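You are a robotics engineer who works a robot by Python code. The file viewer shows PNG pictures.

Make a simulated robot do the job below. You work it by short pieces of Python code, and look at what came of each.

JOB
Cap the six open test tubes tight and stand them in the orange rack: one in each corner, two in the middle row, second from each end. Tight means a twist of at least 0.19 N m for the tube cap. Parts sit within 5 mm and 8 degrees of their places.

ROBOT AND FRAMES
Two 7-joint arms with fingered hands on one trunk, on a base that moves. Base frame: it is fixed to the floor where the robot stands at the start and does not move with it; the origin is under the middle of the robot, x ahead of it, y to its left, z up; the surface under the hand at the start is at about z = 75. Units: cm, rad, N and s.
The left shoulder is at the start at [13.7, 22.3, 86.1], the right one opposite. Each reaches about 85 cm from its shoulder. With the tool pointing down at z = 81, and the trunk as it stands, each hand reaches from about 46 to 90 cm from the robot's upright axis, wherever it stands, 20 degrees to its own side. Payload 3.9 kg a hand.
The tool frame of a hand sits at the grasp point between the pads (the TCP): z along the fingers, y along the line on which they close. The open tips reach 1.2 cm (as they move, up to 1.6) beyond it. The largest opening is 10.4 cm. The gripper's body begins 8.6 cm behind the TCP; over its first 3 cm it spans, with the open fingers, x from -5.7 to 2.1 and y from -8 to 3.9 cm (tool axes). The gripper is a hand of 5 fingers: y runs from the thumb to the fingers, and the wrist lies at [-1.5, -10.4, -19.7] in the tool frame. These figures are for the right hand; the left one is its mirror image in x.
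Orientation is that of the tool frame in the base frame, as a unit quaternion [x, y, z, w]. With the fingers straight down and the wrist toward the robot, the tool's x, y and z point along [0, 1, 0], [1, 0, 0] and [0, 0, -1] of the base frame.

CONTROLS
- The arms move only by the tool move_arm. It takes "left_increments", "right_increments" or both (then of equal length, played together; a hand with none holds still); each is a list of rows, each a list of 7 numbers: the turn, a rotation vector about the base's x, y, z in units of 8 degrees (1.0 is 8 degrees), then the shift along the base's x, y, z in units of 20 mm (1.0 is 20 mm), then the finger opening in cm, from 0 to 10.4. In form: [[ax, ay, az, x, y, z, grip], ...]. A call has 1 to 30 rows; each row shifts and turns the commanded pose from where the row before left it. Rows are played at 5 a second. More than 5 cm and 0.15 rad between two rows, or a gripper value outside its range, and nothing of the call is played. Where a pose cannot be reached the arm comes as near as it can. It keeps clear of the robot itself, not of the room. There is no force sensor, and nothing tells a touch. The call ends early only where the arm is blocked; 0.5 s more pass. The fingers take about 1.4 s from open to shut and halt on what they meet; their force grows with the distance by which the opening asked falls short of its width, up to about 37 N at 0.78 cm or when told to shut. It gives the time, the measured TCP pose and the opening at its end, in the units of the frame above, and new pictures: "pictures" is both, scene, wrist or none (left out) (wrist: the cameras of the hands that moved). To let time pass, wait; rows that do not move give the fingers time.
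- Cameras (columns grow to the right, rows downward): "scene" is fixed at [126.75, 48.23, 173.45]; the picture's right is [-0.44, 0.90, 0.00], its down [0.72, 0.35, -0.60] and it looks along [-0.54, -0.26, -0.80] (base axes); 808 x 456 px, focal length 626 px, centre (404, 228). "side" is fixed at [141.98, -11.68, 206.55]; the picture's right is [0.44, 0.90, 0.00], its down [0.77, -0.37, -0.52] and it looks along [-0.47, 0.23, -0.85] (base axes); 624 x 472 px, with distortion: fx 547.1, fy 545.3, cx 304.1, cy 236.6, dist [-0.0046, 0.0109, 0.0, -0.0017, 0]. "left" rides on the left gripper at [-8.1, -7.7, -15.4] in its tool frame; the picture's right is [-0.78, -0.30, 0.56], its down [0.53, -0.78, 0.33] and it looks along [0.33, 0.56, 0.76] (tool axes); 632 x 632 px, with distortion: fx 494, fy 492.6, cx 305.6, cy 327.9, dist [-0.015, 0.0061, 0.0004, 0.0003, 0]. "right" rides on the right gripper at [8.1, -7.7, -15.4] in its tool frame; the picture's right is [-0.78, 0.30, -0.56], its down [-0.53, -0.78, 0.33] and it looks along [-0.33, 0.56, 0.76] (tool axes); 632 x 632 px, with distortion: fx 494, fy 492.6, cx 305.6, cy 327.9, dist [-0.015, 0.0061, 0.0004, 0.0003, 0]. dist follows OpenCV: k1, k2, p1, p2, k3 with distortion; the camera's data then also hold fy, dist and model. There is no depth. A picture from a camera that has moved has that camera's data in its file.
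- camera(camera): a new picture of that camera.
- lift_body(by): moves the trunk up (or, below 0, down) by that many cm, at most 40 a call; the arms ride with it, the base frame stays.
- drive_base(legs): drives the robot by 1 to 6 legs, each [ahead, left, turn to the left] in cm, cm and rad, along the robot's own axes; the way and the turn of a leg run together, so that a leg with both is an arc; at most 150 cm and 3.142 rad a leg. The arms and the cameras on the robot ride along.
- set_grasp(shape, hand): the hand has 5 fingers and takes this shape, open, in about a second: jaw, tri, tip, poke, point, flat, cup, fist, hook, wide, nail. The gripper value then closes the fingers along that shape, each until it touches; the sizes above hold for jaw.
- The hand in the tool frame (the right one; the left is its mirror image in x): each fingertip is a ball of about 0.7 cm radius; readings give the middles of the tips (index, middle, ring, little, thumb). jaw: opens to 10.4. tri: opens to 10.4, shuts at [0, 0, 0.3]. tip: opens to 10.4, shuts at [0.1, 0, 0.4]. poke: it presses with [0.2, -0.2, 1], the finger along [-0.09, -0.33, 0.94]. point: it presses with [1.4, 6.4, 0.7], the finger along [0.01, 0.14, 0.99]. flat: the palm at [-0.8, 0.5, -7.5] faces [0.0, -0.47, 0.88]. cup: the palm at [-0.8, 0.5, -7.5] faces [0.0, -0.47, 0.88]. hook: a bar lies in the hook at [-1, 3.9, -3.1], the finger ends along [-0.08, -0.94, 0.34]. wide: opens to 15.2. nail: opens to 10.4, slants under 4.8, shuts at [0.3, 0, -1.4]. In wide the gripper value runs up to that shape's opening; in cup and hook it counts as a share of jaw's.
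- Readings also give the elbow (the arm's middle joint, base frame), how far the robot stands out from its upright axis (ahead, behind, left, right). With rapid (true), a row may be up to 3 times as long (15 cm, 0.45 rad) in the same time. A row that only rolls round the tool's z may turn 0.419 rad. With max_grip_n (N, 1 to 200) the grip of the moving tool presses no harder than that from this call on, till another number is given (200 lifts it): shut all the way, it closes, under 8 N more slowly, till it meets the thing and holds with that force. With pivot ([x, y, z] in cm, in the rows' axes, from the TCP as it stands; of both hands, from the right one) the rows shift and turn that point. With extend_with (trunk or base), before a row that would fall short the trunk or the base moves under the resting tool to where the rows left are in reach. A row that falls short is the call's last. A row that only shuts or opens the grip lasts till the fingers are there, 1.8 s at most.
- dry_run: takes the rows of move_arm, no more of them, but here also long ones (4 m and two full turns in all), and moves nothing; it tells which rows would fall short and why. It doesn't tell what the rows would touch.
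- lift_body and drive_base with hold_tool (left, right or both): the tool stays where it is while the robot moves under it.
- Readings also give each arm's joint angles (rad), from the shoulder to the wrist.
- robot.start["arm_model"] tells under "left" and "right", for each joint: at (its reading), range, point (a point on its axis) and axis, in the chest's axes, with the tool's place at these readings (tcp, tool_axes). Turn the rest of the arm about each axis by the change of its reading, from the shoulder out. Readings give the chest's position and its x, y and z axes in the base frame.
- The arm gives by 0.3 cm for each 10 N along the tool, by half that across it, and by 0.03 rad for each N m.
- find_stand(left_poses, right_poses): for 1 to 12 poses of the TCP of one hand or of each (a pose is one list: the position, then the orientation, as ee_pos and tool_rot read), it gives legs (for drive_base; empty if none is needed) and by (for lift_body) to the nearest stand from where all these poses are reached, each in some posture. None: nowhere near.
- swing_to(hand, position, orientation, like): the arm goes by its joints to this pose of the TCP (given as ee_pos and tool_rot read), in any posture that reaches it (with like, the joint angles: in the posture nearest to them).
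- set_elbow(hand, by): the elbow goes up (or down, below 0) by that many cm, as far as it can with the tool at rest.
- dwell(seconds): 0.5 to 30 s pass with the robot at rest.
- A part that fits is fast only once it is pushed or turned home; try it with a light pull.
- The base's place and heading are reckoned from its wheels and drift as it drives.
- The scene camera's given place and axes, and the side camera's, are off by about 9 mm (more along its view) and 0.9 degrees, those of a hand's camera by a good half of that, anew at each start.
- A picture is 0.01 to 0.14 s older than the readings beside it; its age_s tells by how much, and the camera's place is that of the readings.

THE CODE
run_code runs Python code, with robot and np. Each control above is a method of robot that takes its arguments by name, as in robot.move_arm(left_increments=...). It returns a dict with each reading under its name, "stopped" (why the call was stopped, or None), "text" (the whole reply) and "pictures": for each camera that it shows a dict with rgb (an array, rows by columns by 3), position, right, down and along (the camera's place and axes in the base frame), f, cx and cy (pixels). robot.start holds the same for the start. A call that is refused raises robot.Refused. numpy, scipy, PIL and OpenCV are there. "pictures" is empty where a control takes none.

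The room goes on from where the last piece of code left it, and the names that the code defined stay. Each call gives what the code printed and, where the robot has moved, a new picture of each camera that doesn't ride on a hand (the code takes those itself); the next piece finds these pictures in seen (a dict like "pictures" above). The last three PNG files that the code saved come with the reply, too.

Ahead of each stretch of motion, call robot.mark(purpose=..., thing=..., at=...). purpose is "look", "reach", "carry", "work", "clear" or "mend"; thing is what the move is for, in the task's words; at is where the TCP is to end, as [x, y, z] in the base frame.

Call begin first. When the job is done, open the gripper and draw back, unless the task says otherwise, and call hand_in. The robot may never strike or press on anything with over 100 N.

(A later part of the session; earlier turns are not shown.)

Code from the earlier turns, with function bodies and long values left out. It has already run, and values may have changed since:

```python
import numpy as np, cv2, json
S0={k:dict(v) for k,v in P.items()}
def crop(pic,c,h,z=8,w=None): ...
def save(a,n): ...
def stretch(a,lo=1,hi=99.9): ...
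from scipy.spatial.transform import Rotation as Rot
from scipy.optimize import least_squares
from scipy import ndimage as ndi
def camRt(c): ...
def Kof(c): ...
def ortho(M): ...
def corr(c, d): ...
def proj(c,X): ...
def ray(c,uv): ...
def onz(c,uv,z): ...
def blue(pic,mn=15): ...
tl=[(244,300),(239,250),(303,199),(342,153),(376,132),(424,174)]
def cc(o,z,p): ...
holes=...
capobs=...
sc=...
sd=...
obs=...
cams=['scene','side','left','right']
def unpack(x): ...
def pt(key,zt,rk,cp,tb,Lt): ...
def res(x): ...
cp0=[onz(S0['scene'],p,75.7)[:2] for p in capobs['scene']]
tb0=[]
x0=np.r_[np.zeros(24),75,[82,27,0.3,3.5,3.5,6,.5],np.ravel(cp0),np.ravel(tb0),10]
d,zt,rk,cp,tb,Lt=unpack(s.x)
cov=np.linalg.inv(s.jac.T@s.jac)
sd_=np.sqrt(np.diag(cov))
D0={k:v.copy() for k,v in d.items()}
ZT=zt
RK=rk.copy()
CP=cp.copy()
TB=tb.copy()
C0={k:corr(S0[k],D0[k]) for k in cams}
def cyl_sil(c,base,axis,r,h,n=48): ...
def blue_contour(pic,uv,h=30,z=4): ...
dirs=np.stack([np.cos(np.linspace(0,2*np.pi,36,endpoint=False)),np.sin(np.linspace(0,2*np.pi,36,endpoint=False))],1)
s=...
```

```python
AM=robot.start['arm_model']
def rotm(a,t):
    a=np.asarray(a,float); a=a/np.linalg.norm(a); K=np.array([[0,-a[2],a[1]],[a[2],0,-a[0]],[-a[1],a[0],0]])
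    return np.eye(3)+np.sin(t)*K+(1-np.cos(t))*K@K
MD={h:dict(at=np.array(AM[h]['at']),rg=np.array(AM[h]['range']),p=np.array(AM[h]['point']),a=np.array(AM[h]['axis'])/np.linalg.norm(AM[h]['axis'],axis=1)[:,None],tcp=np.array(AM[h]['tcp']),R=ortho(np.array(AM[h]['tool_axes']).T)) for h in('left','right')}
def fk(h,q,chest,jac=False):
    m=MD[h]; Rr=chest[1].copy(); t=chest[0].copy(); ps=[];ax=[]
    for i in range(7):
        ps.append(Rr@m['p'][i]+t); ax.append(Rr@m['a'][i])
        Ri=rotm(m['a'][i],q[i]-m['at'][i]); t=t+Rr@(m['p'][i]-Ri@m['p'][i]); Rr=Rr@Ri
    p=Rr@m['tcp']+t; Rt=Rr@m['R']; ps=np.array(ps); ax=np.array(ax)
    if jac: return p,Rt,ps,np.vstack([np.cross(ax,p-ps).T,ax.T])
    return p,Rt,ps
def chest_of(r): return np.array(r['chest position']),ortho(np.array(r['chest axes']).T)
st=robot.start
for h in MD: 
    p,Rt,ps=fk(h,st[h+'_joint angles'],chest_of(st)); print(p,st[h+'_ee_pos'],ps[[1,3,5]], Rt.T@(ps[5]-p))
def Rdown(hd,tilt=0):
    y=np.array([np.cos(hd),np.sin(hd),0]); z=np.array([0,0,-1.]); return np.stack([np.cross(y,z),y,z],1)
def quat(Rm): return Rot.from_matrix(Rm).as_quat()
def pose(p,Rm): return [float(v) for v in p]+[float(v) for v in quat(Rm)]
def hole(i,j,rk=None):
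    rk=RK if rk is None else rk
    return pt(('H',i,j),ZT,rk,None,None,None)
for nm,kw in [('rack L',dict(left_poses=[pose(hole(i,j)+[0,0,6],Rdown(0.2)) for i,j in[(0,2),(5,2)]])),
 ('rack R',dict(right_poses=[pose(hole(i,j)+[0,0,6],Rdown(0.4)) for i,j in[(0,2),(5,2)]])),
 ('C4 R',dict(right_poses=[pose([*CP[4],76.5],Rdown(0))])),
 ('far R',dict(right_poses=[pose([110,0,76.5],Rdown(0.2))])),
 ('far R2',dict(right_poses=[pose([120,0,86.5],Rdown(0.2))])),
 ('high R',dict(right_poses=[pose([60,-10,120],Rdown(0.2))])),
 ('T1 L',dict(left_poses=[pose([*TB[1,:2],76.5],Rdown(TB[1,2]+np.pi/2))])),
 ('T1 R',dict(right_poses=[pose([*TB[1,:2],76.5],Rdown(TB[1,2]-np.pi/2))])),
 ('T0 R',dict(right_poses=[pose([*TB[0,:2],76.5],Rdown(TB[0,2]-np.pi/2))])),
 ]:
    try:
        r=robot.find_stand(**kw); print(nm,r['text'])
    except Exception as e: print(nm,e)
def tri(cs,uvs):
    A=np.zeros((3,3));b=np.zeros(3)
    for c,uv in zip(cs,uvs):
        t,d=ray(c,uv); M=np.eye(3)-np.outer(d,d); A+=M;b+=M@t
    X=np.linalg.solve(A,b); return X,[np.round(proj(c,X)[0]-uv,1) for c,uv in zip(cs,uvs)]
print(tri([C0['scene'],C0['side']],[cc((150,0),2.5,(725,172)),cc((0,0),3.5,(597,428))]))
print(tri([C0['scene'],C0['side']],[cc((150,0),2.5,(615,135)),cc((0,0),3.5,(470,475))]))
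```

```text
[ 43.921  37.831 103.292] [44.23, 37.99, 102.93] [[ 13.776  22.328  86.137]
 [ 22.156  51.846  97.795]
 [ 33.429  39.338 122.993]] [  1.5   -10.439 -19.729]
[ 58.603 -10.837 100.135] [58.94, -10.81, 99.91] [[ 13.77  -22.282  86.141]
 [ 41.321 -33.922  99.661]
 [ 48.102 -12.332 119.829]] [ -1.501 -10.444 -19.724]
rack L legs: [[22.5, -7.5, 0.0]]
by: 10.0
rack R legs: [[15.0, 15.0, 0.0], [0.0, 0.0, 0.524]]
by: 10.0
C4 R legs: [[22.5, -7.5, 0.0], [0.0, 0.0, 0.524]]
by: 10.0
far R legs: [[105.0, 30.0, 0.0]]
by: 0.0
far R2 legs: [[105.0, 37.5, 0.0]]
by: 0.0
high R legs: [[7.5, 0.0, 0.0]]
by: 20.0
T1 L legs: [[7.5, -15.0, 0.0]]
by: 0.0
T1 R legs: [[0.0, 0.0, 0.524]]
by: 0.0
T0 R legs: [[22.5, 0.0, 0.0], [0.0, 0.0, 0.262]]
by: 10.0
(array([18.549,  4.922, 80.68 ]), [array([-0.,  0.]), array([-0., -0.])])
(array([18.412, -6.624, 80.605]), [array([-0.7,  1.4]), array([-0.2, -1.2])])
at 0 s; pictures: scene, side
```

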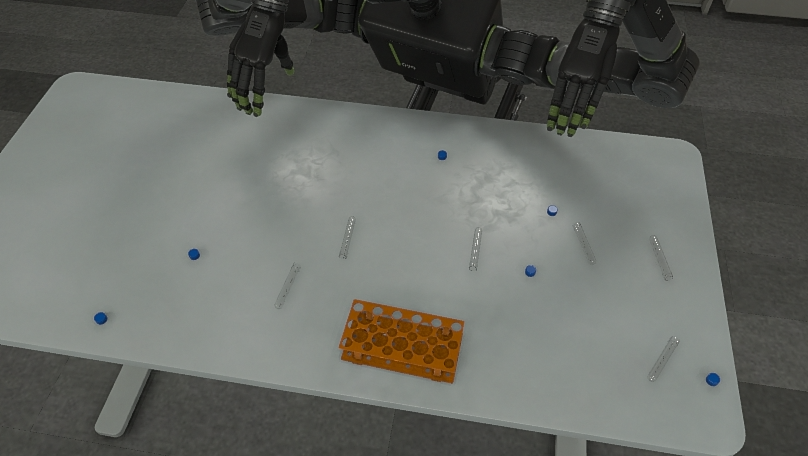

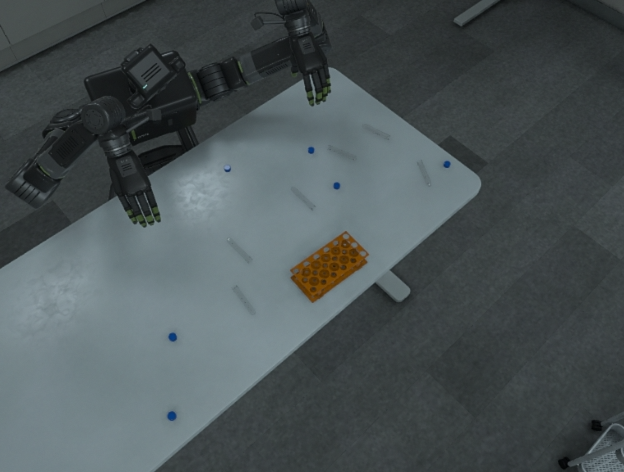

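```python
import time
def ik(h,p,Rm,chest,q0,it=60,margin=0.03):
    m=MD[h]; q=np.array(q0,float); lo=m['rg'][:,0]+margin; hi=m['rg'][:,1]-margin; q=np.clip(q,lo,hi)
    W=np.array([1,1,1,20,20,20.])
    for k in range(it):
        pp,RR,ps,J=fk(h,q,chest,True)
        e=np.r_[p-pp,cv2.Rodrigues(Rm@RR.T)[0].ravel()]*W
        if np.linalg.norm(e)<0.05: return q,True
        J=J*W[:,None]; free=np.ones(7,bool)
        for _ in range(3):
            Jf=J*free; dq=Jf.T@np.linalg.solve(Jf@Jf.T+4*np.eye(6),e)
            bad=((q<=lo+1e-6)&(dq<0))|((q>=hi-1e-6)&(dq>0))
            if not bad.any(): break
            free&=~bad
        n=np.abs(dq).max()
        if n>0.4: dq*=0.4/n
        q=np.clip(q+dq,lo,hi)
    return q,False
rng=np.random.default_rng(0)
def ik_any(h,p,Rm,chest,n=12,sign=None):
    m=MD[h]; out=[]
    for k in range(n):
        q0=m['at']+rng.normal(size=7)*np.array([.5,.4,.5,.4,.8,.3,1.5])-np.array([.6,0,0,0,0,0,0])
        q,ok=ik(h,p,Rm,chest,q0,40)
        if ok: out.append(q)
    return out
TH=np.arctan2(0.269,0.963)
def chest_guess(lift,n,l,pitch,cx=10.5):
    Rz=rotm([0,0,1],TH); return Rz@np.array([n+cx,l,87.86+lift]),Rz@rotm([0,1,0],pitch)
def tube_R(h,th): return Rdown(th+(np.pi/2 if h=='left' else -np.pi/2))
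t0=time.time()
for lift,pitch in [(10,.47),(20,.47),(20,.3),(30,.47),(30,.2)]:
    ch=chest_guess(lift,19,0,pitch); s=''
    for i in range(6):
        for h in('left','right'):
            o=ik_any(h,np.r_[TB[i,:2],76.7],tube_R(h,TB[i,2]),ch,6)
            if o: s+=f' T{i}{h[0]}({min(abs(q[5]) for q in o):.2f})'
    print(lift,pitch,s,round(time.time()-t0))
```

```text
10 0.47  T0l(1.07) T0r(1.16) T1r(1.94) T2l(1.36) T3l(1.07) T4l(1.08) 1
20 0.47  T0l(0.72) T0r(1.36) T1r(1.93) T3l(0.85) T4l(1.75) 3
20 0.3  T0l(0.86) T0r(1.28) T1r(1.47) T3l(0.79) T4l(1.81) 4
30 0.47  T0l(0.77) T0r(1.30) T1r(1.42) T3l(0.56) T4l(1.48) 5
30 0.2  T0l(0.85) T1r(1.68) T3l(0.49) T4l(1.40) 6
at 0 s; pictures: none, as the robot has not moved
```

```python
def fs(nm,**kw):
    try:
        r=robot.find_stand(**kw); 
        legs=r.get('legs'); s=''
        if legs: s='n=%.1f l=%.1f'%(legs[0][0]*.963+legs[0][1]*.269,-legs[0][0]*.269+legs[0][1]*.963)
        print(nm,r['text'].replace('\n',' '),s)
    except Exception as e: print(nm,e)
t0=time.time()
for zz in (110,120,130,135):
    fs(zz,right_poses=[pose(hole(0,2)+[0,0,6],Rdown(0.4)),pose([65,-5,zz],Rdown(0.2))],left_poses=[pose(hole(5,2)+[0,0,6],Rdown(0.1))])
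    print(time.time()-t0)
fs('all',left_poses=[pose([*TB[i,:2],76.7],tube_R('left',TB[i,2])) for i in(3,4,5)]+[pose([*CP[5],76.5],Rdown(0.7))],
   right_poses=[pose([*TB[i,:2],76.7],tube_R('right',TB[i,2])) for i in(0,1)]+[pose([*CP[4],76.5],Rdown(-0.2))])
fs('left part',left_poses=[pose([*TB[i,:2],76.7],tube_R('left',TB[i,2])) for i in(2,3,4,5)]+[pose([*CP[5],76.5],Rdown(0.7))])
fs('right part',right_poses=[pose([*TB[i,:2],76.7],tube_R('right',TB[i,2])) for i in(0,1)]+[pose([*CP[4],76.5],Rdown(-0.2))])
print(time.time()-t0)
```

```text
110 legs: [[22.5, 0.0, 0.0], [0.0, 0.0, 0.262]] by: 10.0 n=21.7 l=-6.1
0.32700252532958984
120 legs: [[30.0, 15.0, 0.0], [0.0, 0.0, 0.262]] by: 30.0 n=32.9 l=6.4
0.58390212059021
130 legs: [[30.0, 15.0, 0.0], [0.0, 0.0, 0.262]] by: 30.0 n=32.9 l=6.4
0.8216474056243896
135 legs: [[30.0, 15.0, 0.0], [0.0, 0.0, 0.262]] by: 30.0 n=32.9 l=6.4
1.025590419769287
all legs: None by: None 
left part legs: [[15.0, 22.5, 0.0], [0.0, 0.0, -0.262]] by: 20.0 n=20.5 l=17.6
right part legs: [[22.5, -7.5, 0.0], [0.0, 0.0, 0.524]] by: 10.0 n=19.6 l=-13.3
1.6729755401611328
at 0 s; pictures: scene, side
```

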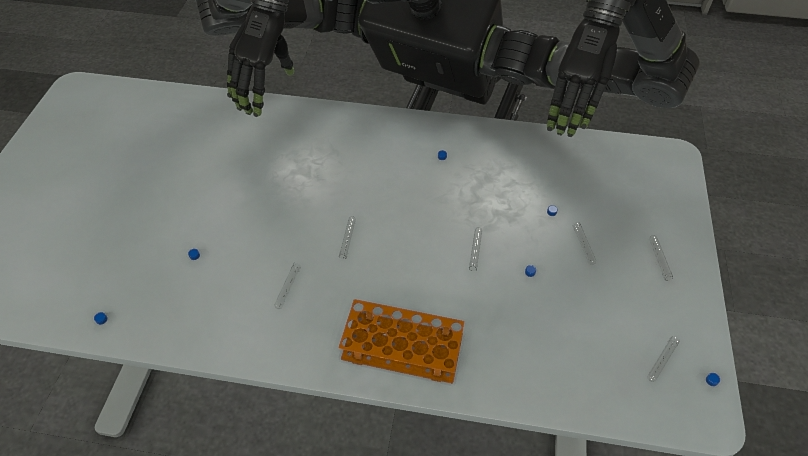

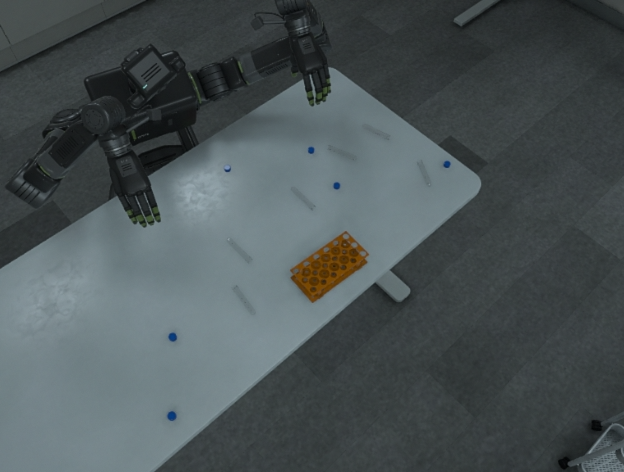

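```python
robot.mark(purpose='reach',thing='test tubes and caps (raise trunk to work over the table)',at=[58.9,-10.8,99.9])
r=robot.lift_body(by=30,hold_tool='both'); print(r['text']); last=r
```

```text
time: 5.2
left_ee_pos: [44.24, 38.06, 102.9]
left_tool_rot: [0.707, 0.707, -0.002, 0.0]
left_grip_width: 10.38
left_shape: jaw
left_fingertips: [[-0.6, 5.78, 0.3], [1.08, 5.84, 0.4], [2.79, 6.0, -0.01], [4.26, 5.7, -1.89], [-0.06, -5.91, 0.17]]
left_joint angles: [2.023, 1.438, -1.974, 2.039, 1.237, -1.047, 0.698]
left_elbow: [7.51, 54.49, 122.75]
right_ee_pos: [58.88, -10.63, 99.78]
right_tool_rot: [0.707, 0.707, -0.001, 0.0]
right_grip_width: 10.35
right_shape: jaw
right_fingertips: [[0.65, 5.75, 0.31], [-1.08, 5.89, 0.4], [-2.75, 5.89, -0.06], [-4.28, 5.72, -1.87], [-0.05, -5.89, 0.2]]
right_joint angles: [1.47, 0.522, -1.435, 1.546, -2.232, 1.311, -2.073]
right_elbow: [30.63, -37.22, 117.86]
trunk travel left (down, up): [-32.5, 6.6]
robot x, y, heading: [-0.14, 0.29, 0.003]
stands out: [66.5, 35.3, 61.5, 43.8]
chest position: [-2.27, 0.24, 120.9]
chest axes: [[0.9998, 0.0, -0.0194], [0.0, 1.0, -0.0013], [0.0194, 0.0013, 0.9998]]
at 5 s; pictures: scene, side
```

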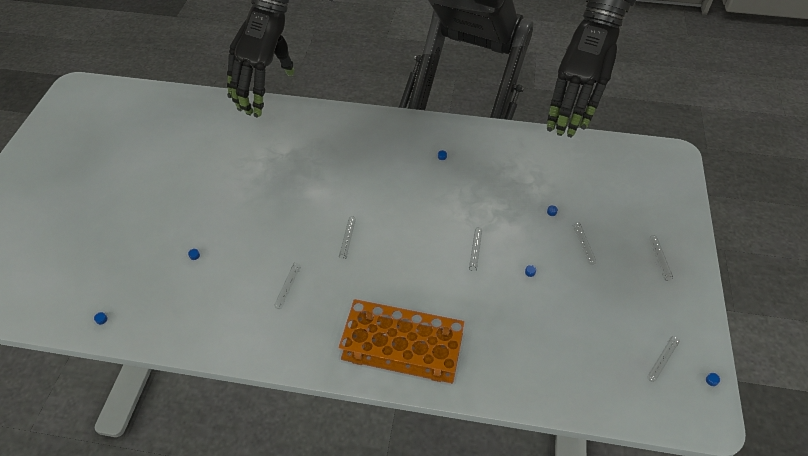

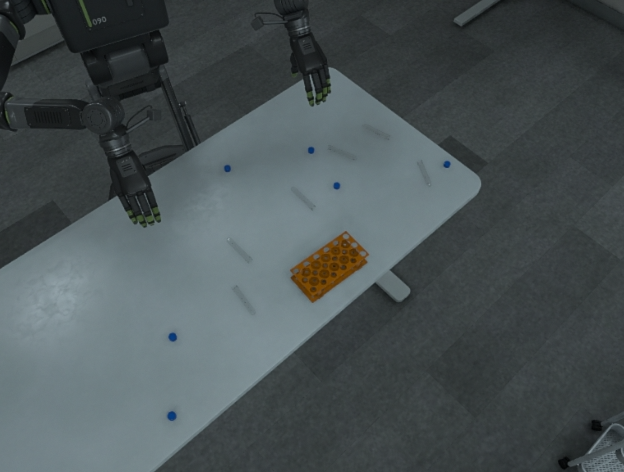

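```python
def gam(a,g=.5): return np.clip((a/255.)**g*255,0,255).astype(np.uint8)
save(gam(crop(seen['scene'],(465,65),65,7,85)),'a.png')
save(gam(crop(seen['side'],(135,110),100,5,85)),'b.png')
for nn in (84,88,92,96,100,104):
    p=np.array([.963*nn-.269*0,.269*nn,96.])
    fs(nn,right_poses=[pose(p+np.array([.269,-.963,0])*10,Rdown(TH)),pose(p+np.array([.269,-.963,0])*10+[-20,-5,38],Rdown(TH))],left_poses=[pose(p-np.array([.269,-.963,0])*10,Rdown(TH))])
```

```text
84 legs: [[30.0, 7.5, 0.0]] by: 0.0 n=30.9 l=-0.8
88 legs: [[30.0, 7.5, 0.0], [0.0, 0.0, 0.262]] by: 0.0 n=30.9 l=-0.8
92 legs: [[30.0, 15.0, 0.0], [0.0, 0.0, 0.262]] by: 0.0 n=32.9 l=6.4
96 legs: [[30.0, 15.0, 0.0], [0.0, 0.0, 0.262]] by: 0.0 n=32.9 l=6.4
100 legs: [[30.0, 22.5, 0.0], [0.0, 0.0, 0.262]] by: 0.0 n=34.9 l=13.6
104 legs: [[105.0, 52.5, 0.0], [0.0, 0.0, -1.571]] by: 0.0 n=115.2 l=22.3
at 5 s; pictures: scene, side, a.png, b.png
```

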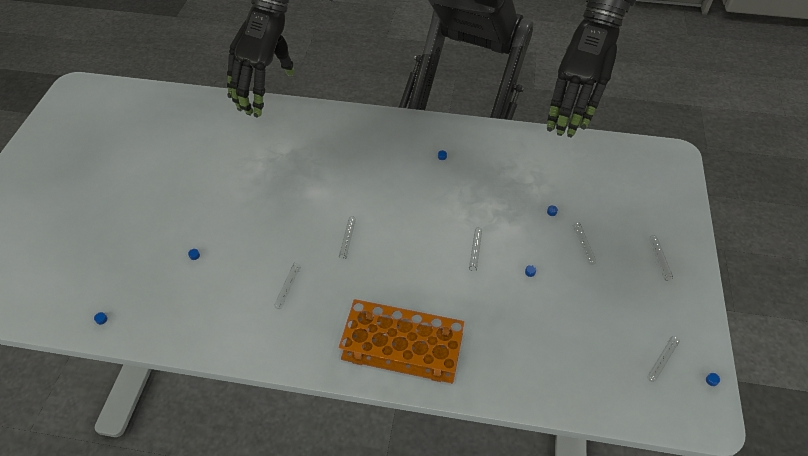

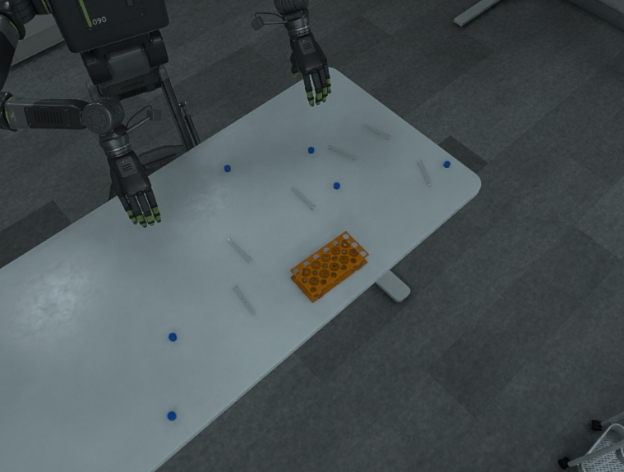

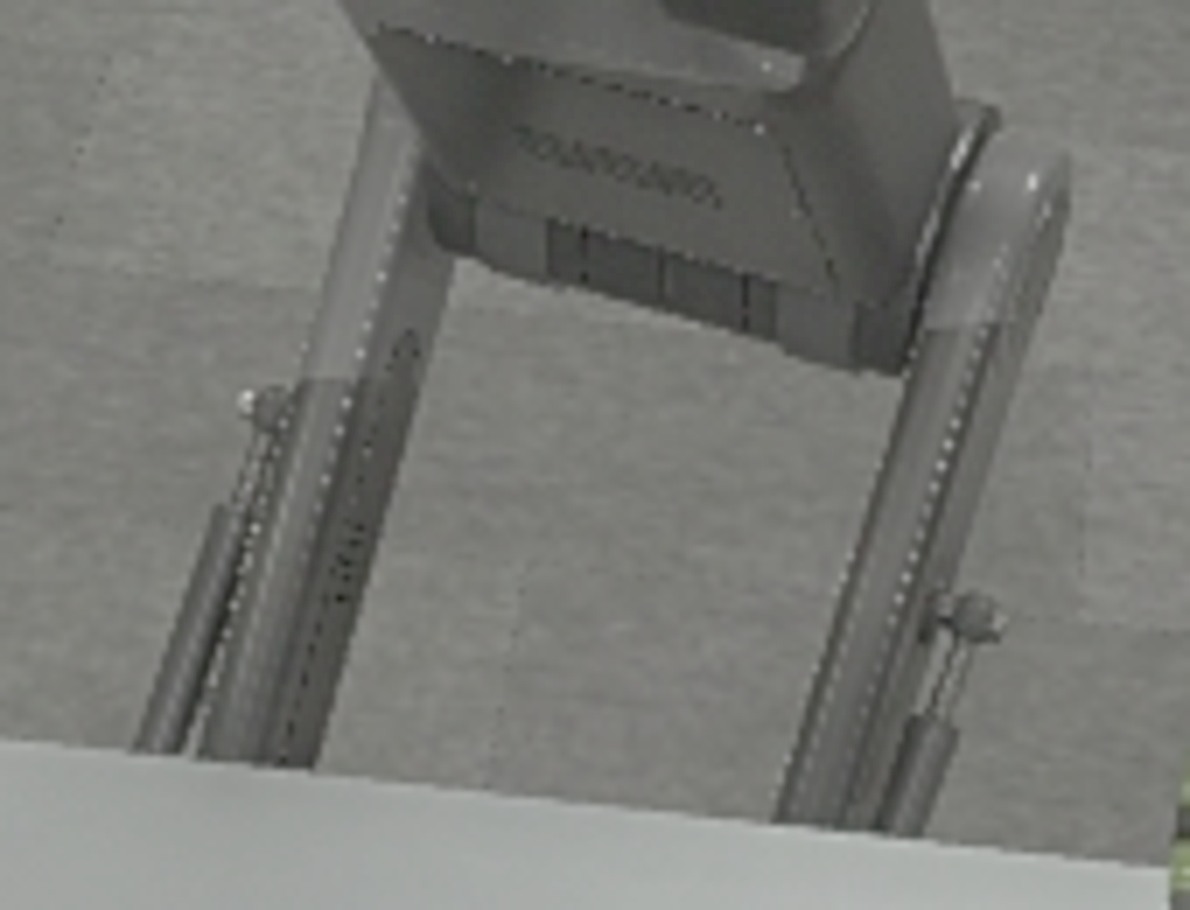

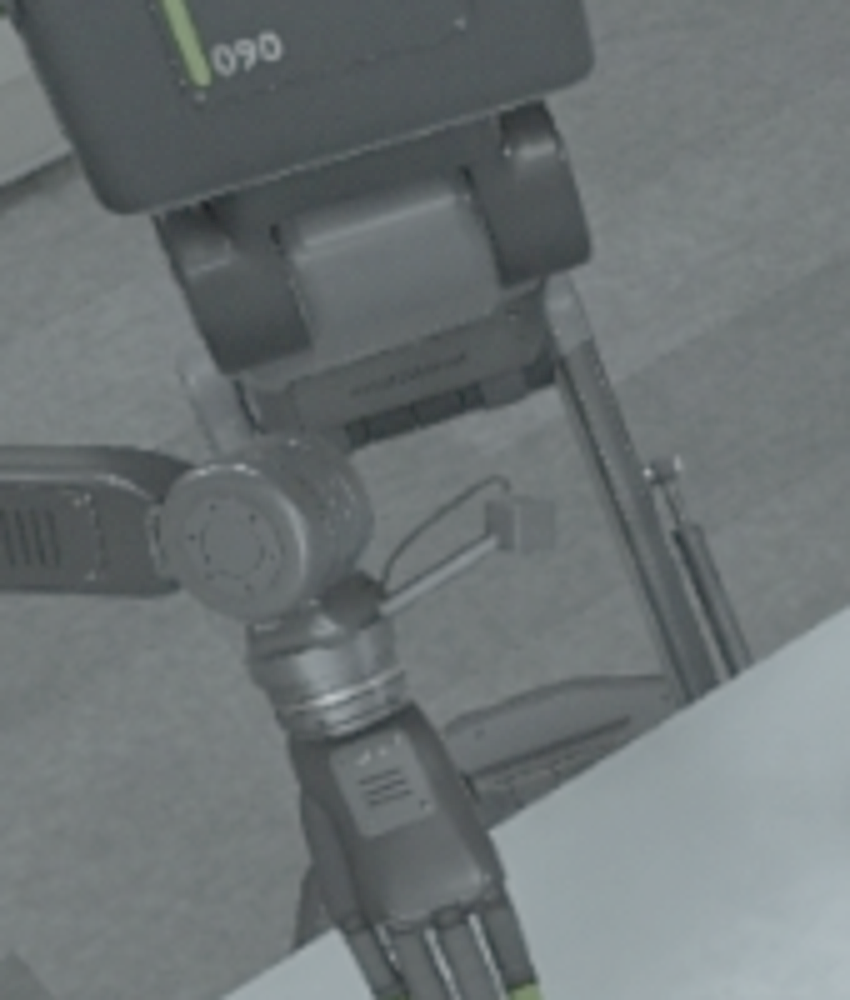

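```python
for a,b in [((975,617),(665,468)),((1030,182),(565,300)),((960,326),(575,345)),((660,270),(410,420)),((615,165),(408,372)),((930,720),(690,535))]:
    print(tri([C0['scene'],C0['side']],[cc((380,0),7,a),cc((50,10),5,b)]))
CH=chest_of(last)
def chest_at(n,l,hd=TH):
    Rz=rotm([0,0,1],hd); o=np.array([.963*n-.269*l,.269*n+.963*l,0])
    return o+Rz@(CH[0]-np.array([-.14,.29,0])),Rz@CH[1]
def nl(n,l,z): return np.array([.963*n-.269*l,.269*n+.963*l,z])
# reach ratio: wrist-shoulder distance
def wd(h,p,Rm,ch):
    sh=ch[0]+ch[1]@MD[h]['p'][1]; w=p+Rm@np.array([1.5 if h=='left' else -1.5,-10.44,-19.72]); return np.linalg.norm(w-sh)
m=MD['right']; print(np.linalg.norm(m['p'][3]-m['p'][1]),np.linalg.norm(m['p'][5]-m['p'][3]))
for q4 in (0.035,0.3,0.6,2.5):
    q=m['at'].copy(); q[3]=q4; ps=fk('right',q,CH)[2]; print(q4,np.linalg.norm(ps[5]-ps[1]))
for l in (-10,-5,0,5,10,15):
    ch=chest_at(32,l); s=f'l={l}: '
    for i in range(6):
        for h in('left','right'):
            p=np.r_[TB[i,:2],76.7]; Rm=tube_R(h,TB[i,2]); w=wd(h,p,Rm,ch)
            if w<63:
                o=ik_any(h,p,Rm,ch,6)
                if o: s+=f' T{i}{h[0]}({w:.0f})'
    for i in (2,4,5):
        h='left' if i==5 else 'right'; sh=ch[0]+ch[1]@MD[h]['p'][1]; dd=CP[i]-sh[:2]
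        s+=f' C{i}({wd(h,np.r_[CP[i],76.5],Rdown(np.arctan2(dd[1],dd[0])),ch):.0f})'
    print(s)
```

```text
(array([-17.182,  16.153,  51.622]), [array([ 0.2, -0.3]), array([0. , 0.3])])
(array([-22.97 ,  13.307,  66.812]), [array([-2.9,  4.4]), array([-0.2, -3.9])])
(array([-21.001,  12.545,  62.484]), [array([ 0.1, -0.1]), array([0. , 0.1])])
(array([-21.095,  -0.596,  60.778]), [array([-0.4,  0.8]), array([-0.1, -0.7])])
(array([-13.469,  -0.194,  71.187]), [array([ 0.2, -0.4]), array([0.1, 0.4])])
(array([-12.392,  15.977,  49.327]), [array([-0.4,  0.8]), array([-0.1, -0.6])])
32.82244811101085 30.312903193194806
0.035 63.06865607777041
0.3 62.8996999222129
0.6 61.38080103317963
2.5 23.78421929624299
l=-10:  T0l(58) T0r(52) T1r(50) T2l(40) T3l(47) T4l(45) C2(40) C4(56) C5(61)
l=-5:  T0l(60) T0r(53) T1r(48) T3l(44) T4l(43) C2(41) C4(57) C5(59)
l=0:  T0l(63) T0r(53) T1r(45) T3l(41) T4l(41) C2(43) C4(59) C5(56)
l=5:  T0r(54) T1r(43) T2r(57) T3l(39) T3r(58) T4l(39) C2(44) C4(61) C5(54)
l=10:  T1r(41) T2r(53) T3l(37) T4l(38) C2(46) C4(64) C5(52)
l=15:  T0r(57) T1r(40) T2r(50) T3l(36) T4l(38) C2(49) C4(66) C5(50)
at 5 s; pictures: none, as the robot has not moved
```

```python
p5=np.r_[TB[5,:2],76.7]
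fs('T5 L',left_poses=[pose(p5,tube_R('left',TB[5,2]))])
fs('T5 R',right_poses=[pose(p5,tube_R('right',TB[5,2]))])
dm=np.array([np.cos(TB[5,2]),np.sin(TB[5,2]),0])
for h in('left','right'):
  for hd in (-.5,-.26,0,.26,.5):
    s=f'{h} hd{hd}: '
    for n,l in [(30,10),(33,10),(33,15),(33,20),(33,25),(28,15)]:
        ch=chest_at(n,l,TH+hd); s+=' %.1f'%wd(h,p5+dm*1,tube_R(h,TB[5,2]),ch)
    print(s)
# probe the room: which stands does find_stand accept far to the left
for nn,ll in [(95,30),(95,40),(95,50),(95,60),(90,70),(90,80)]:
    fs((nn,ll),left_poses=[pose(nl(nn,ll,96),Rdown(TH)),pose(nl(nn-20,ll,134),Rdown(TH))],right_poses=[pose(nl(nn,ll-20,96),Rdown(TH))])
```

```text
T5 L legs: [[22.5, 90.0, 0.0]] by: -30.0 n=45.9 l=80.6
T5 R legs: [[7.5, 15.0, 0.0], [0.0, 0.0, 1.571]] by: -20.0 n=11.3 l=12.4
left hd-0.5:  58.8 56.4 54.2 52.4 51.1 58.3
left hd-0.26:  61.7 59.2 57.3 55.8 54.7 61.6
left hd0:  66.0 63.4 61.8 60.5 59.6 66.2
left hd0.26:  71.1 68.5 66.9 65.7 64.9 71.4
left hd0.5:  76.1 73.5 71.9 70.7 69.8 76.4
right hd-0.5:  78.6 76.4 73.4 70.6 68.1 77.2
right hd-0.26:  75.9 73.9 70.7 67.7 64.9 74.3
right hd0:  72.3 70.4 67.0 63.7 60.8 70.3
right hd0.26:  67.9 66.2 62.6 59.2 56.1 65.7
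right hd0.5:  63.4 61.7 58.1 54.7 51.5 61.1
(95, 30) legs: [[30.0, 22.5, 0.0], [0.0, 0.0, 0.262]] by: 0.0 n=34.9 l=13.6
(95, 40) legs: [[30.0, 22.5, 0.0], [0.0, 0.0, 0.262]] by: 0.0 n=34.9 l=13.6
(95, 50) legs: [[30.0, 90.0, 0.0], [0.0, 0.0, -0.262]] by: 0.0 n=53.1 l=78.6
(95, 60) legs: [[30.0, 90.0, 0.0]] by: 0.0 n=53.1 l=78.6
(90, 70) legs: [[15.0, 90.0, 0.0]] by: 0.0 n=38.7 l=82.6
(90, 80) legs: [[15.0, 90.0, 0.0]] by: 0.0 n=38.7 l=82.6
at 5 s; pictures: scene, side
```

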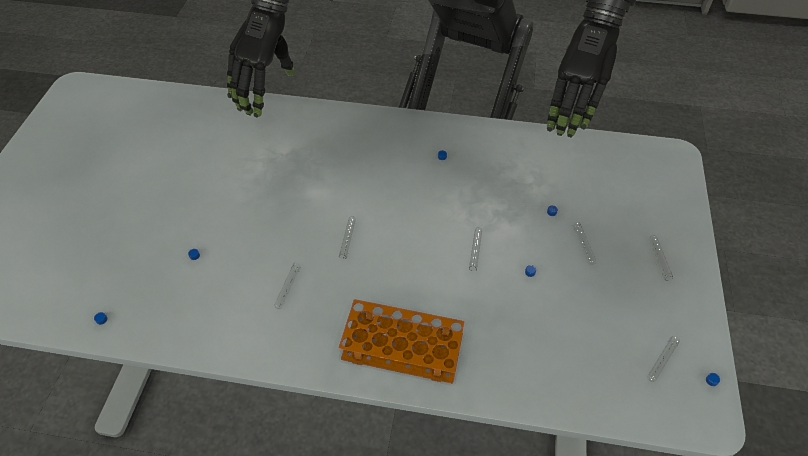

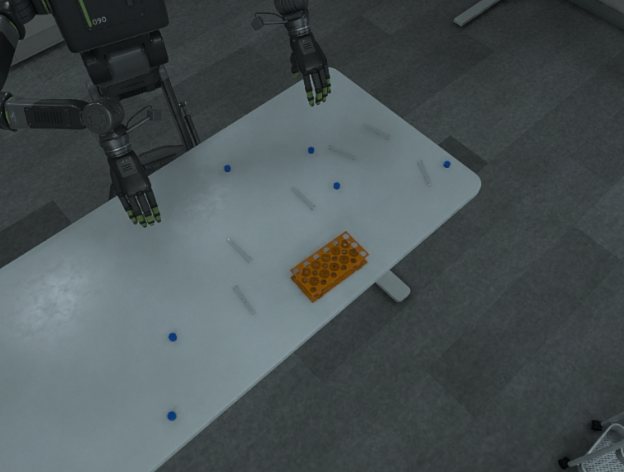

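```python
def cur(h,r=None):
    r=r or last
    return np.array(r[h+'_ee_pos']),Rot.from_quat(r[h+'_tool_rot']).as_matrix()
def row(dr,dp,g): return [float(v) for v in np.asarray(dr)/np.radians(8)]+[float(v) for v in np.asarray(dp)/2]+[float(g)]
for h,tgt in(('right',[38,0,90]),('left',[38,0,90])):
    p,Rm=cur(h)
    for sg in (1,-1):
        rows=[row([0,0,0],np.array(tgt)-p,10)]+[row([0,0,sg*0.25],[0,0,0],10) for k in range(26)]
        r=robot.dry_run(**{h+'_increments':rows}); print(h,sg,r['text']); 
print(r.keys())
```

```text
right 1 right hand would fall short: row 8, 9, 10, 11, 12, 13, 14, 15, 16, 17, 18, 19, 20, 21, 22 (row 8: joint 3, 5 at its end (1 is at the shoulder); short by 0.1 cm and 0.244 rad; another posture of the arm reaches the last pose; with extend_with the robot looks for a place from which the rows are in reach)
right fingertips at the last pose, as now bent (base frame): [[43.5, 1.6, 89.9], [43.9, -0.1, 89.8], [44.3, -1.7, 90.2], [44.4, -3.2, 92.1], [32.2, -1.5, 90.0]]
right -1 right hand would fall short: row 24, 25, 26, 27 (row 24: joint 5, 7 at its end (1 is at the shoulder); short by 0.1 cm and 0.227 rad; another posture of the arm reaches the last pose; with extend_with the robot looks for a place from which the rows are in reach)
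right fingertips at the last pose, as now bent (base frame): [[43.7, -0.9, 89.9], [43.4, -2.6, 89.8], [43.1, -4.3, 90.2], [42.6, -5.7, 92.1], [32.2, 1.0, 90.0]]
left 1 left hand would fall short: row 7, 8, 9, 10, 11, 12, 13, 14, 15, 16, 17, 18, 19, 20, 21 (row 7: joint 6, 7 at its end (1 is at the shoulder); short by 0.3 cm and 0.07 rad; another posture of the arm reaches the last pose; with extend_with the robot looks for a place from which the rows are in reach)
left fingertips at the last pose, as now bent (base frame): [[43.7, 0.5, 90.0], [43.4, 2.1, 89.9], [43.1, 3.8, 90.3], [42.5, 5.2, 92.2], [32.1, -1.5, 90.1]]
left -1 left hand would fall short: row 20, 21, 22, 23, 24, 25, 26, 27 (row 20: joint 6, 7 at its end (1 is at the shoulder); short by 0.1 cm and 0.244 rad; another posture of the arm reaches the last pose; with extend_with the robot looks for a place from which the rows are in reach)
left fingertips at the last pose, as now bent (base frame): [[43.4, -2.0, 90.0], [43.9, -0.4, 89.9], [44.3, 1.3, 90.3], [44.4, 2.8, 92.2], [32.1, 1.1, 90.1]]
dict_keys(['stopped', 'text', 'left hand would fall short', 'left fingertips at the last pose, as now bent (base frame)', 'pictures'])
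at 5 s; pictures: scene, side
```

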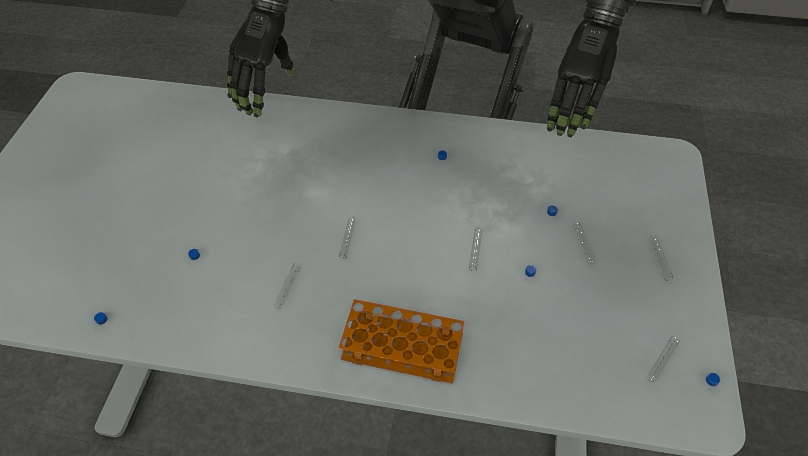

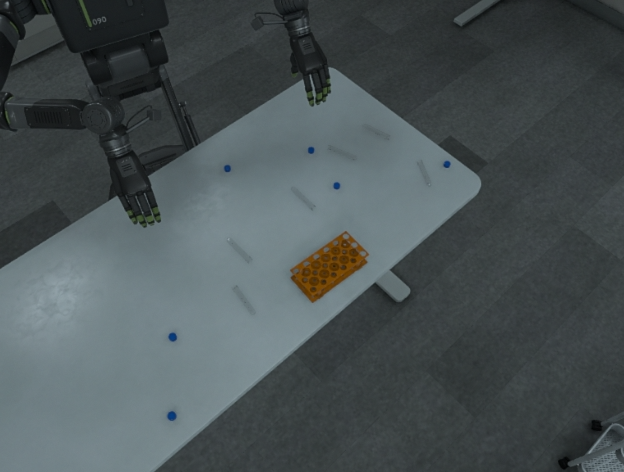

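```python
LOG=[]; STAND=0
def rv(Rm): return cv2.Rodrigues(Rm)[0].ravel()
def ex(v): return Rot.from_rotvec(v).as_matrix()
def dense(p0,R0,g0,wps,smooth=2.0):
    # wps: list of (p,R,g); straight legs with rounded corners
    Ps=[np.array(p0,float)];Rs=[R0];Gs=[g0]
    for p,Rm,g in wps:
        p=np.array(p,float); a=Ps[-1];Ra=Rs[-1];ga=Gs[-1]; w=rv(Rm@Ra.T)
        n=max(2,int(np.ceil(max(np.linalg.norm(p-a)/0.2,np.linalg.norm(w)/0.01))))
        for k in range(1,n+1):
            t=k/n; Ps.append(a+(p-a)*t); Rs.append(ex(w*t)@Ra); Gs.append(ga+(g-ga)*t)
    Ps=np.array(Ps); Q=Rot.from_matrix(np.array(Rs)).as_quat()
    for i in range(1,len(Q)):
        if Q[i]@Q[i-1]<0: Q[i]*=-1
    if smooth and len(wps)>1:
        k=min(int(smooth/0.2*2),len(Ps)-1)
        def sm(A):
            B=np.vstack([2*A[0]-A[k:0:-1],A,2*A[-1]-A[-2:-k-2:-1]])
            return ndi.gaussian_filter1d(B,k/3,axis=0,truncate=3.0)[k:-k]
        Ps=sm(Ps); Q=sm(Q)
    return Ps,Rot.from_quat(Q).as_matrix(),np.array(Gs)
def cost(D,v,w):
    Ps,Rs,Gs=D; dp=np.linalg.norm(np.diff(Ps,axis=0),axis=1); dw=(Rot.from_matrix(Rs[1:])*Rot.from_matrix(Rs[:-1]).inv()).magnitude()
    return np.r_[0,np.cumsum(np.maximum(np.maximum(dp/v,dw/w),1e-6))]
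def sample(D,c,n):
    sp=np.ones(n)
    if n>=5: sp[0]=sp[-1]=.5; 
    if n>=9: sp[-1]=.35; sp[-2]=.7
    s=np.r_[0,np.cumsum(sp)]/sp.sum()*c[-1]; idx=np.interp(s,c,np.arange(len(c))); out=[]
    for t in idx:
        i=min(int(t),len(c)-2); f=t-i
        out.append((D[0][i]*(1-f)+D[0][i+1]*f, ex(rv(D[1][i+1]@D[1][i].T)*f)@D[1][i], D[2][i]*(1-f)+D[2][i+1]*f))
    return out
GR={'left':10.4,'right':10.4}
def plan(v=3.8,w=0.14,smooth=2.5,start=None,**hw):
    Ds={h:dense(*((start or {}).get(h) or cur(h)),GR[h],wp,smooth) for h,wp in hw.items()}
    cs={h:cost(D,v,w) for h,D in Ds.items()}
    T=max(c[-1] for c in cs.values()); n=max(1,int(np.ceil(T)))
    if n>=4: n+=1
    if n>=8: n+=1
    S={h:sample(Ds[h],cs[h],n) for h in Ds}
    rows={h:[row(rv(b[1]@a[1].T),b[0]-a[0],np.clip(b[2],0,10.4)) for a,b in zip(s[:-1],s[1:])] for h,s in S.items()}
    return rows,S
def dry(rows):
    n=len(next(iter(rows.values()))); k=int(np.ceil(n/30)); rr={}
    for h,rs in rows.items():
        rs=np.array(rs); o=[]
        for i in range(0,n,k):
            Rm=np.eye(3)
            for x in rs[i:i+k]: Rm=ex(x[:3]*np.radians(8))@Rm
            o.append(row(rv(Rm),rs[i:i+k,3:6].sum(0)*2,rs[i:i+k][-1,6]))
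        rr[h+'_increments']=o
    t=robot.dry_run(**rr)['text']; return '\n'.join(l for l in t.split('\n') if 'fingertips' not in l)
def show(r=None,hs=('left','right')):
    r=r or last
    print('t',r['time'],'stopped',r['stopped'],'chest',r['chest position'])
    for h in hs:
        p,Rm=cur(h,r); print(h,p,'x',Rm[:,0],'z',Rm[:,2],'hd %.1f'%np.degrees(np.arctan2(Rm[1,1],Rm[0,1])),'w',r[h+'_grip_width'],'\n   q',r[h+'_joint angles'],'elb',r[h+'_elbow'],'\n   tips',r[h+'_fingertips'])
def play(rows,**kw):
    global last
    n=len(next(iter(rows.values()))); nc=int(np.ceil(n/30)); k=int(np.ceil(n/nc))
    for i in range(0,n,k):
        r=robot.move_arm(**{h+'_increments':rs[i:i+k] for h,rs in rows.items()},**kw); last=r
        for h,rs in rows.items(): GR[h]=rs[i:i+k][-1][6]
        LOG.append({a:b for a,b in r.items() if a!='pictures'})
        if r['stopped']: print('STOPPED',r['stopped']); break
    return r
PICS=[]
def snap(*names):
    out=[]
    for nme in names:
        c=dict(robot.camera(camera=nme)['pictures'][nme]); c['name']=nme; c['stand']=STAND; c['id']=len(PICS)
        c['state']={a:b for a,b in last.items() if a not in('pictures','text')}
        PICS.append(c); out.append(c)
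    return out if len(out)>1 else out[0]
for k in cams:
    c=S0[k]; c['name']=k;c['stand']=0;c['id']=len(PICS); c['state']={a:b for a,b in robot.start.items() if a not in('pictures','text')}; PICS.append(c)
robot.mark(purpose='reach',thing='first cap',at=[*CP[0],76.6])
last=robot.set_grasp(shape='tri',hand='right'); last=robot.set_grasp(shape='tri',hand='left'); show()
rows,S=plan(right=[(np.r_[CP[0],84],Rdown(np.radians(55)),3.8)])
print(len(rows['right']),dry(rows))
```

```text
t 7.0 stopped None chest [-2.28, 0.24, 120.9]
left [ 44.22  38.06 102.93] x [-0.     1.    -0.003] z [-0.003 -0.003 -1.   ] hd -0.0 w 10.19 
   q [2.025, 1.438, -1.974, 2.04, 1.237, -1.047, 0.698] elb [7.51, 54.49, 122.75] 
   tips [[-0.88, 5.78, 0.34], [0.83, 5.91, 0.46], [2.5, -0.72, -5.22], [3.65, -0.91, -5.7], [-0.06, -5.91, 0.17]]
right [ 58.91 -10.69  99.89] x [-0.     1.    -0.001] z [-0.001 -0.001 -1.   ] hd -0.0 w 10.19 
   q [1.471, 0.524, -1.435, 1.548, -2.232, 1.311, -2.073] elb [30.92, -36.78, 117.81] 
   tips [[0.91, 5.86, 0.32], [-0.91, 5.89, 0.37], [-2.58, -0.67, -5.63], [-3.62, -0.9, -6.07], [-0.01, -6.02, 0.19]]
12 every row is in reach
at 7 s; pictures: scene, side
```

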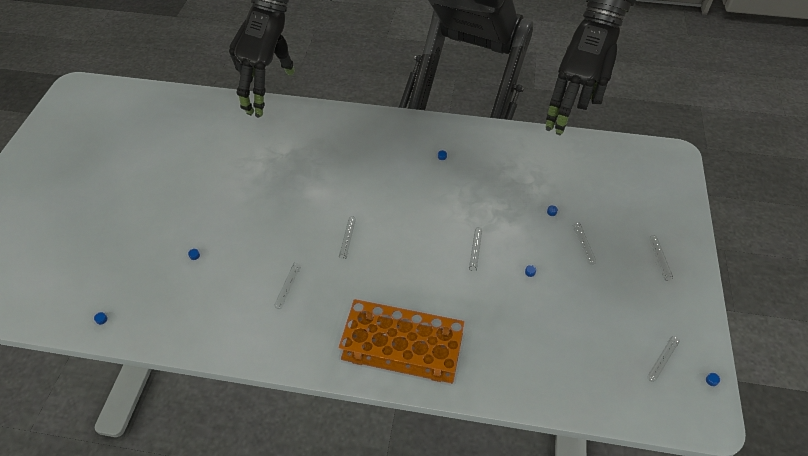

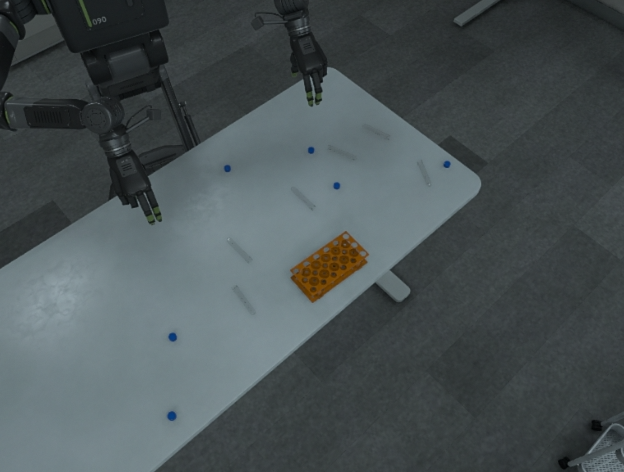

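```python
a0,b0=snap('left','right')
play(rows); show(hs=('right',))
c=snap('right'); save(c['rgb'],'a.png'); print(blue(c), proj(corr(c,D0['right']),np.r_[CP[0],ZT+.5]))
```

```text
t 10.6 stopped None chest [-2.33, 0.32, 120.94]
right [39.42 14.43 84.23] x [-0.819  0.574  0.   ] z [ 0.  0. -1.] hd 55.0 w 3.63 
   q [1.223, 0.14, -1.696, 1.639, -2.384, 0.916, -2.374] elb [32.08, -24.88, 109.0] 
   tips [[0.8, 2.62, 0.44], [-0.9, 2.59, 0.4], [-2.58, -0.67, -5.63], [-3.73, -0.8, -6.3], [-0.04, -2.67, 0.32]]
[(np.float64(220.80080213903744), np.float64(71.16577540106952), np.int64(748)), (np.float64(374.45531914893616), np.float64(116.21914893617021), np.int64(470)), (np.float64(218.5533834586466), np.float64(441.1781954887218), np.int64(1330))] [[220.154 444.975]]
at 11 s; pictures: scene, side, a.png
```

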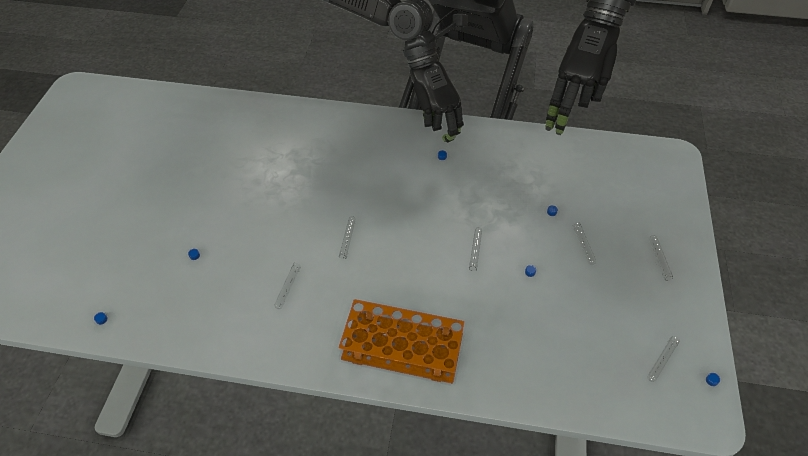

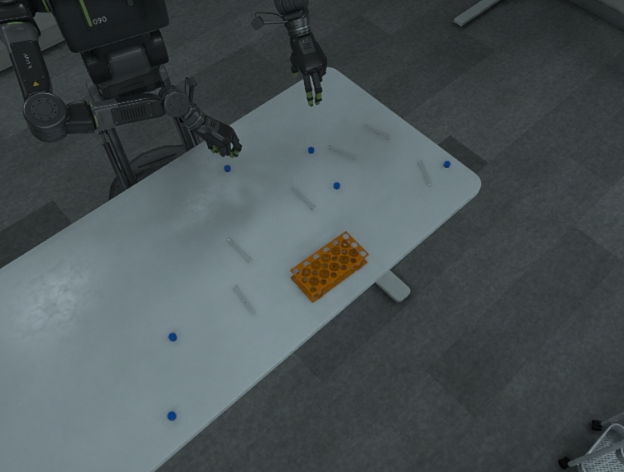

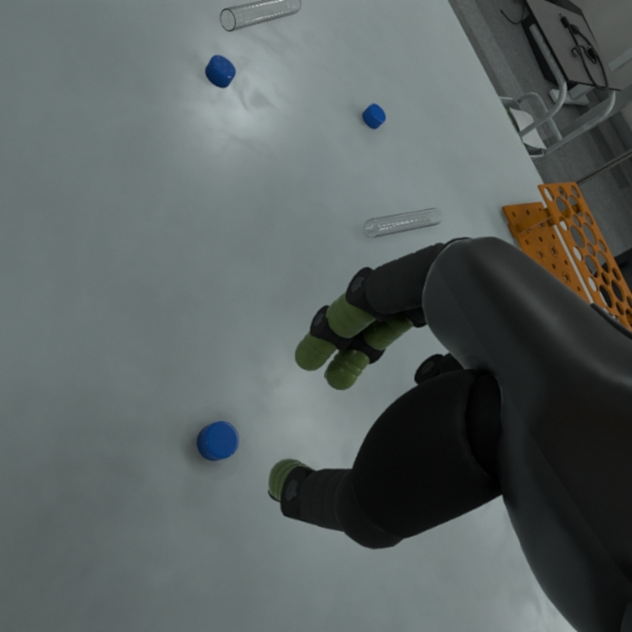

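```python
def cap_edge(pic,uv,rmax=None,n=48):
    a=pic['rgb'].astype(np.float32); s=a[...,2]-0.6*a[...,0]-0.4*a[...,1]
    rmax=rmax or 45
    pts=[]; rr=np.arange(0,rmax,0.25)
    for t in np.linspace(0,2*np.pi,n,endpoint=False):
        xs=uv[0]+rr*np.cos(t)-.5; ys=uv[1]+rr*np.sin(t)-.5
        v=ndi.map_coordinates(s,[ys,xs],order=1,mode='nearest')
        below=np.nonzero(v<12)[0]
        if not len(below) or below[0]<8: continue
        k=below[0]; ins=np.median(v[max(0,k-18):max(1,k-10)]); out=np.median(v[k+4:k+14]) if k+14<len(v) else 0
        th=(ins+out)/2; j=k
        while j>0 and v[j]<th: j-=1
        while j<len(v)-2 and v[j+1]>th: j+=1
        r_=rr[j]+0.25*(v[j]-th)/(v[j]-v[j+1]+1e-6)
        o=[ndi.map_coordinates(a[...,ch],[[ys[min(k+12,len(rr)-1)]],[xs[min(k+12,len(rr)-1)]]],order=1,mode='nearest')[0] for ch in range(3)]
        pts.append([uv[0]+r_*np.cos(t),uv[1]+r_*np.sin(t),*o])
    return np.array(pts)
def hull_dist(poly,pts):
    hl=cv2.convexHull(poly.astype(np.float32),returnPoints=False)[:,0]; H=poly[hl]
    e=np.roll(H,-1,0)-H; nn=np.stack([e[:,1],-e[:,0]],1); nn/=np.linalg.norm(nn,axis=1)[:,None]+1e-12
    if ((H.mean(0)-H[0])@nn[0])>0: nn=-nn
    return ((pts[:,None,:]-H[None])*nn[None]).sum(2).max(1)
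def zoom(pic,c,h,z,polys=(),pts=(),g=None,st=False,w=None):
    a=crop(pic,c,h,z,w).copy(); o=np.array([round(c[0])-(w or h),round(c[1])-h])
    if g: a=gam(a,g)
    if st: a=stretch(a,.2,99.8)
    for pl in polys: cv2.polylines(a,[np.round(((np.array(pl)-o)*z-.5)*16).astype(np.int32)],False,(255,60,60),1,cv2.LINE_AA,4)
    for p in pts: cv2.circle(a,tuple(np.round((np.array(p[:2])-o)*z-.5).astype(int)),2,(255,255,0),-1)
    return a
def hull(poly):
    H=poly[cv2.convexHull(poly.astype(np.float32),returnPoints=False)[:,0]]; return np.vstack([H,H[:1]])
cc_=corr(c,D0['right']); E=cap_edge(c,(218.5,441.2))
f=lambda x:hull_dist(cyl_sil(cc_,np.array([x[0],x[1],ZT]),[0,0,1],x[2],x[3]),E[:,:2])
s=least_squares(f,[*CP[0],1,1.]); print(s.x,s.fun.std())
A=zoom(c,(218,441),32,12,[hull(cyl_sil(cc_,np.array([s.x[0],s.x[1],ZT]),[0,0,1],*s.x[2:]))],E)
save(np.hstack([A,zoom(c,(220,71),32,12)]),'a.png')
def tipsW(h,r):
    p,Rm=cur(h,r); return p+np.array(r[h+'_fingertips'])@Rm.T
def ball(cam,X,r):
    Rm,t=camRt(cam); d=(X-t)/np.linalg.norm(X-t); a=np.cross(d,[.3,.5,.8]);a/=np.linalg.norm(a);b=np.cross(d,a); th=np.linspace(0,2*np.pi,40)
    return proj(cam,X+r*(np.outer(np.cos(th),a)+np.outer(np.sin(th),b)))
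save(zoom(c,(320,420),110,5,[ball(c,X,.7) for X in tipsW('right',c['state'])],g=.6),'b.png')
save(np.vstack([zoom(c,(261,25),25,10,w=50,st=True),zoom(c,(402,222),25,10,w=50,st=True)]),'c.png')
```

```text
[39.332 14.919  0.947  1.047] 0.15315549555397692
at 11 s; pictures: a.png, b.png, c.png
```

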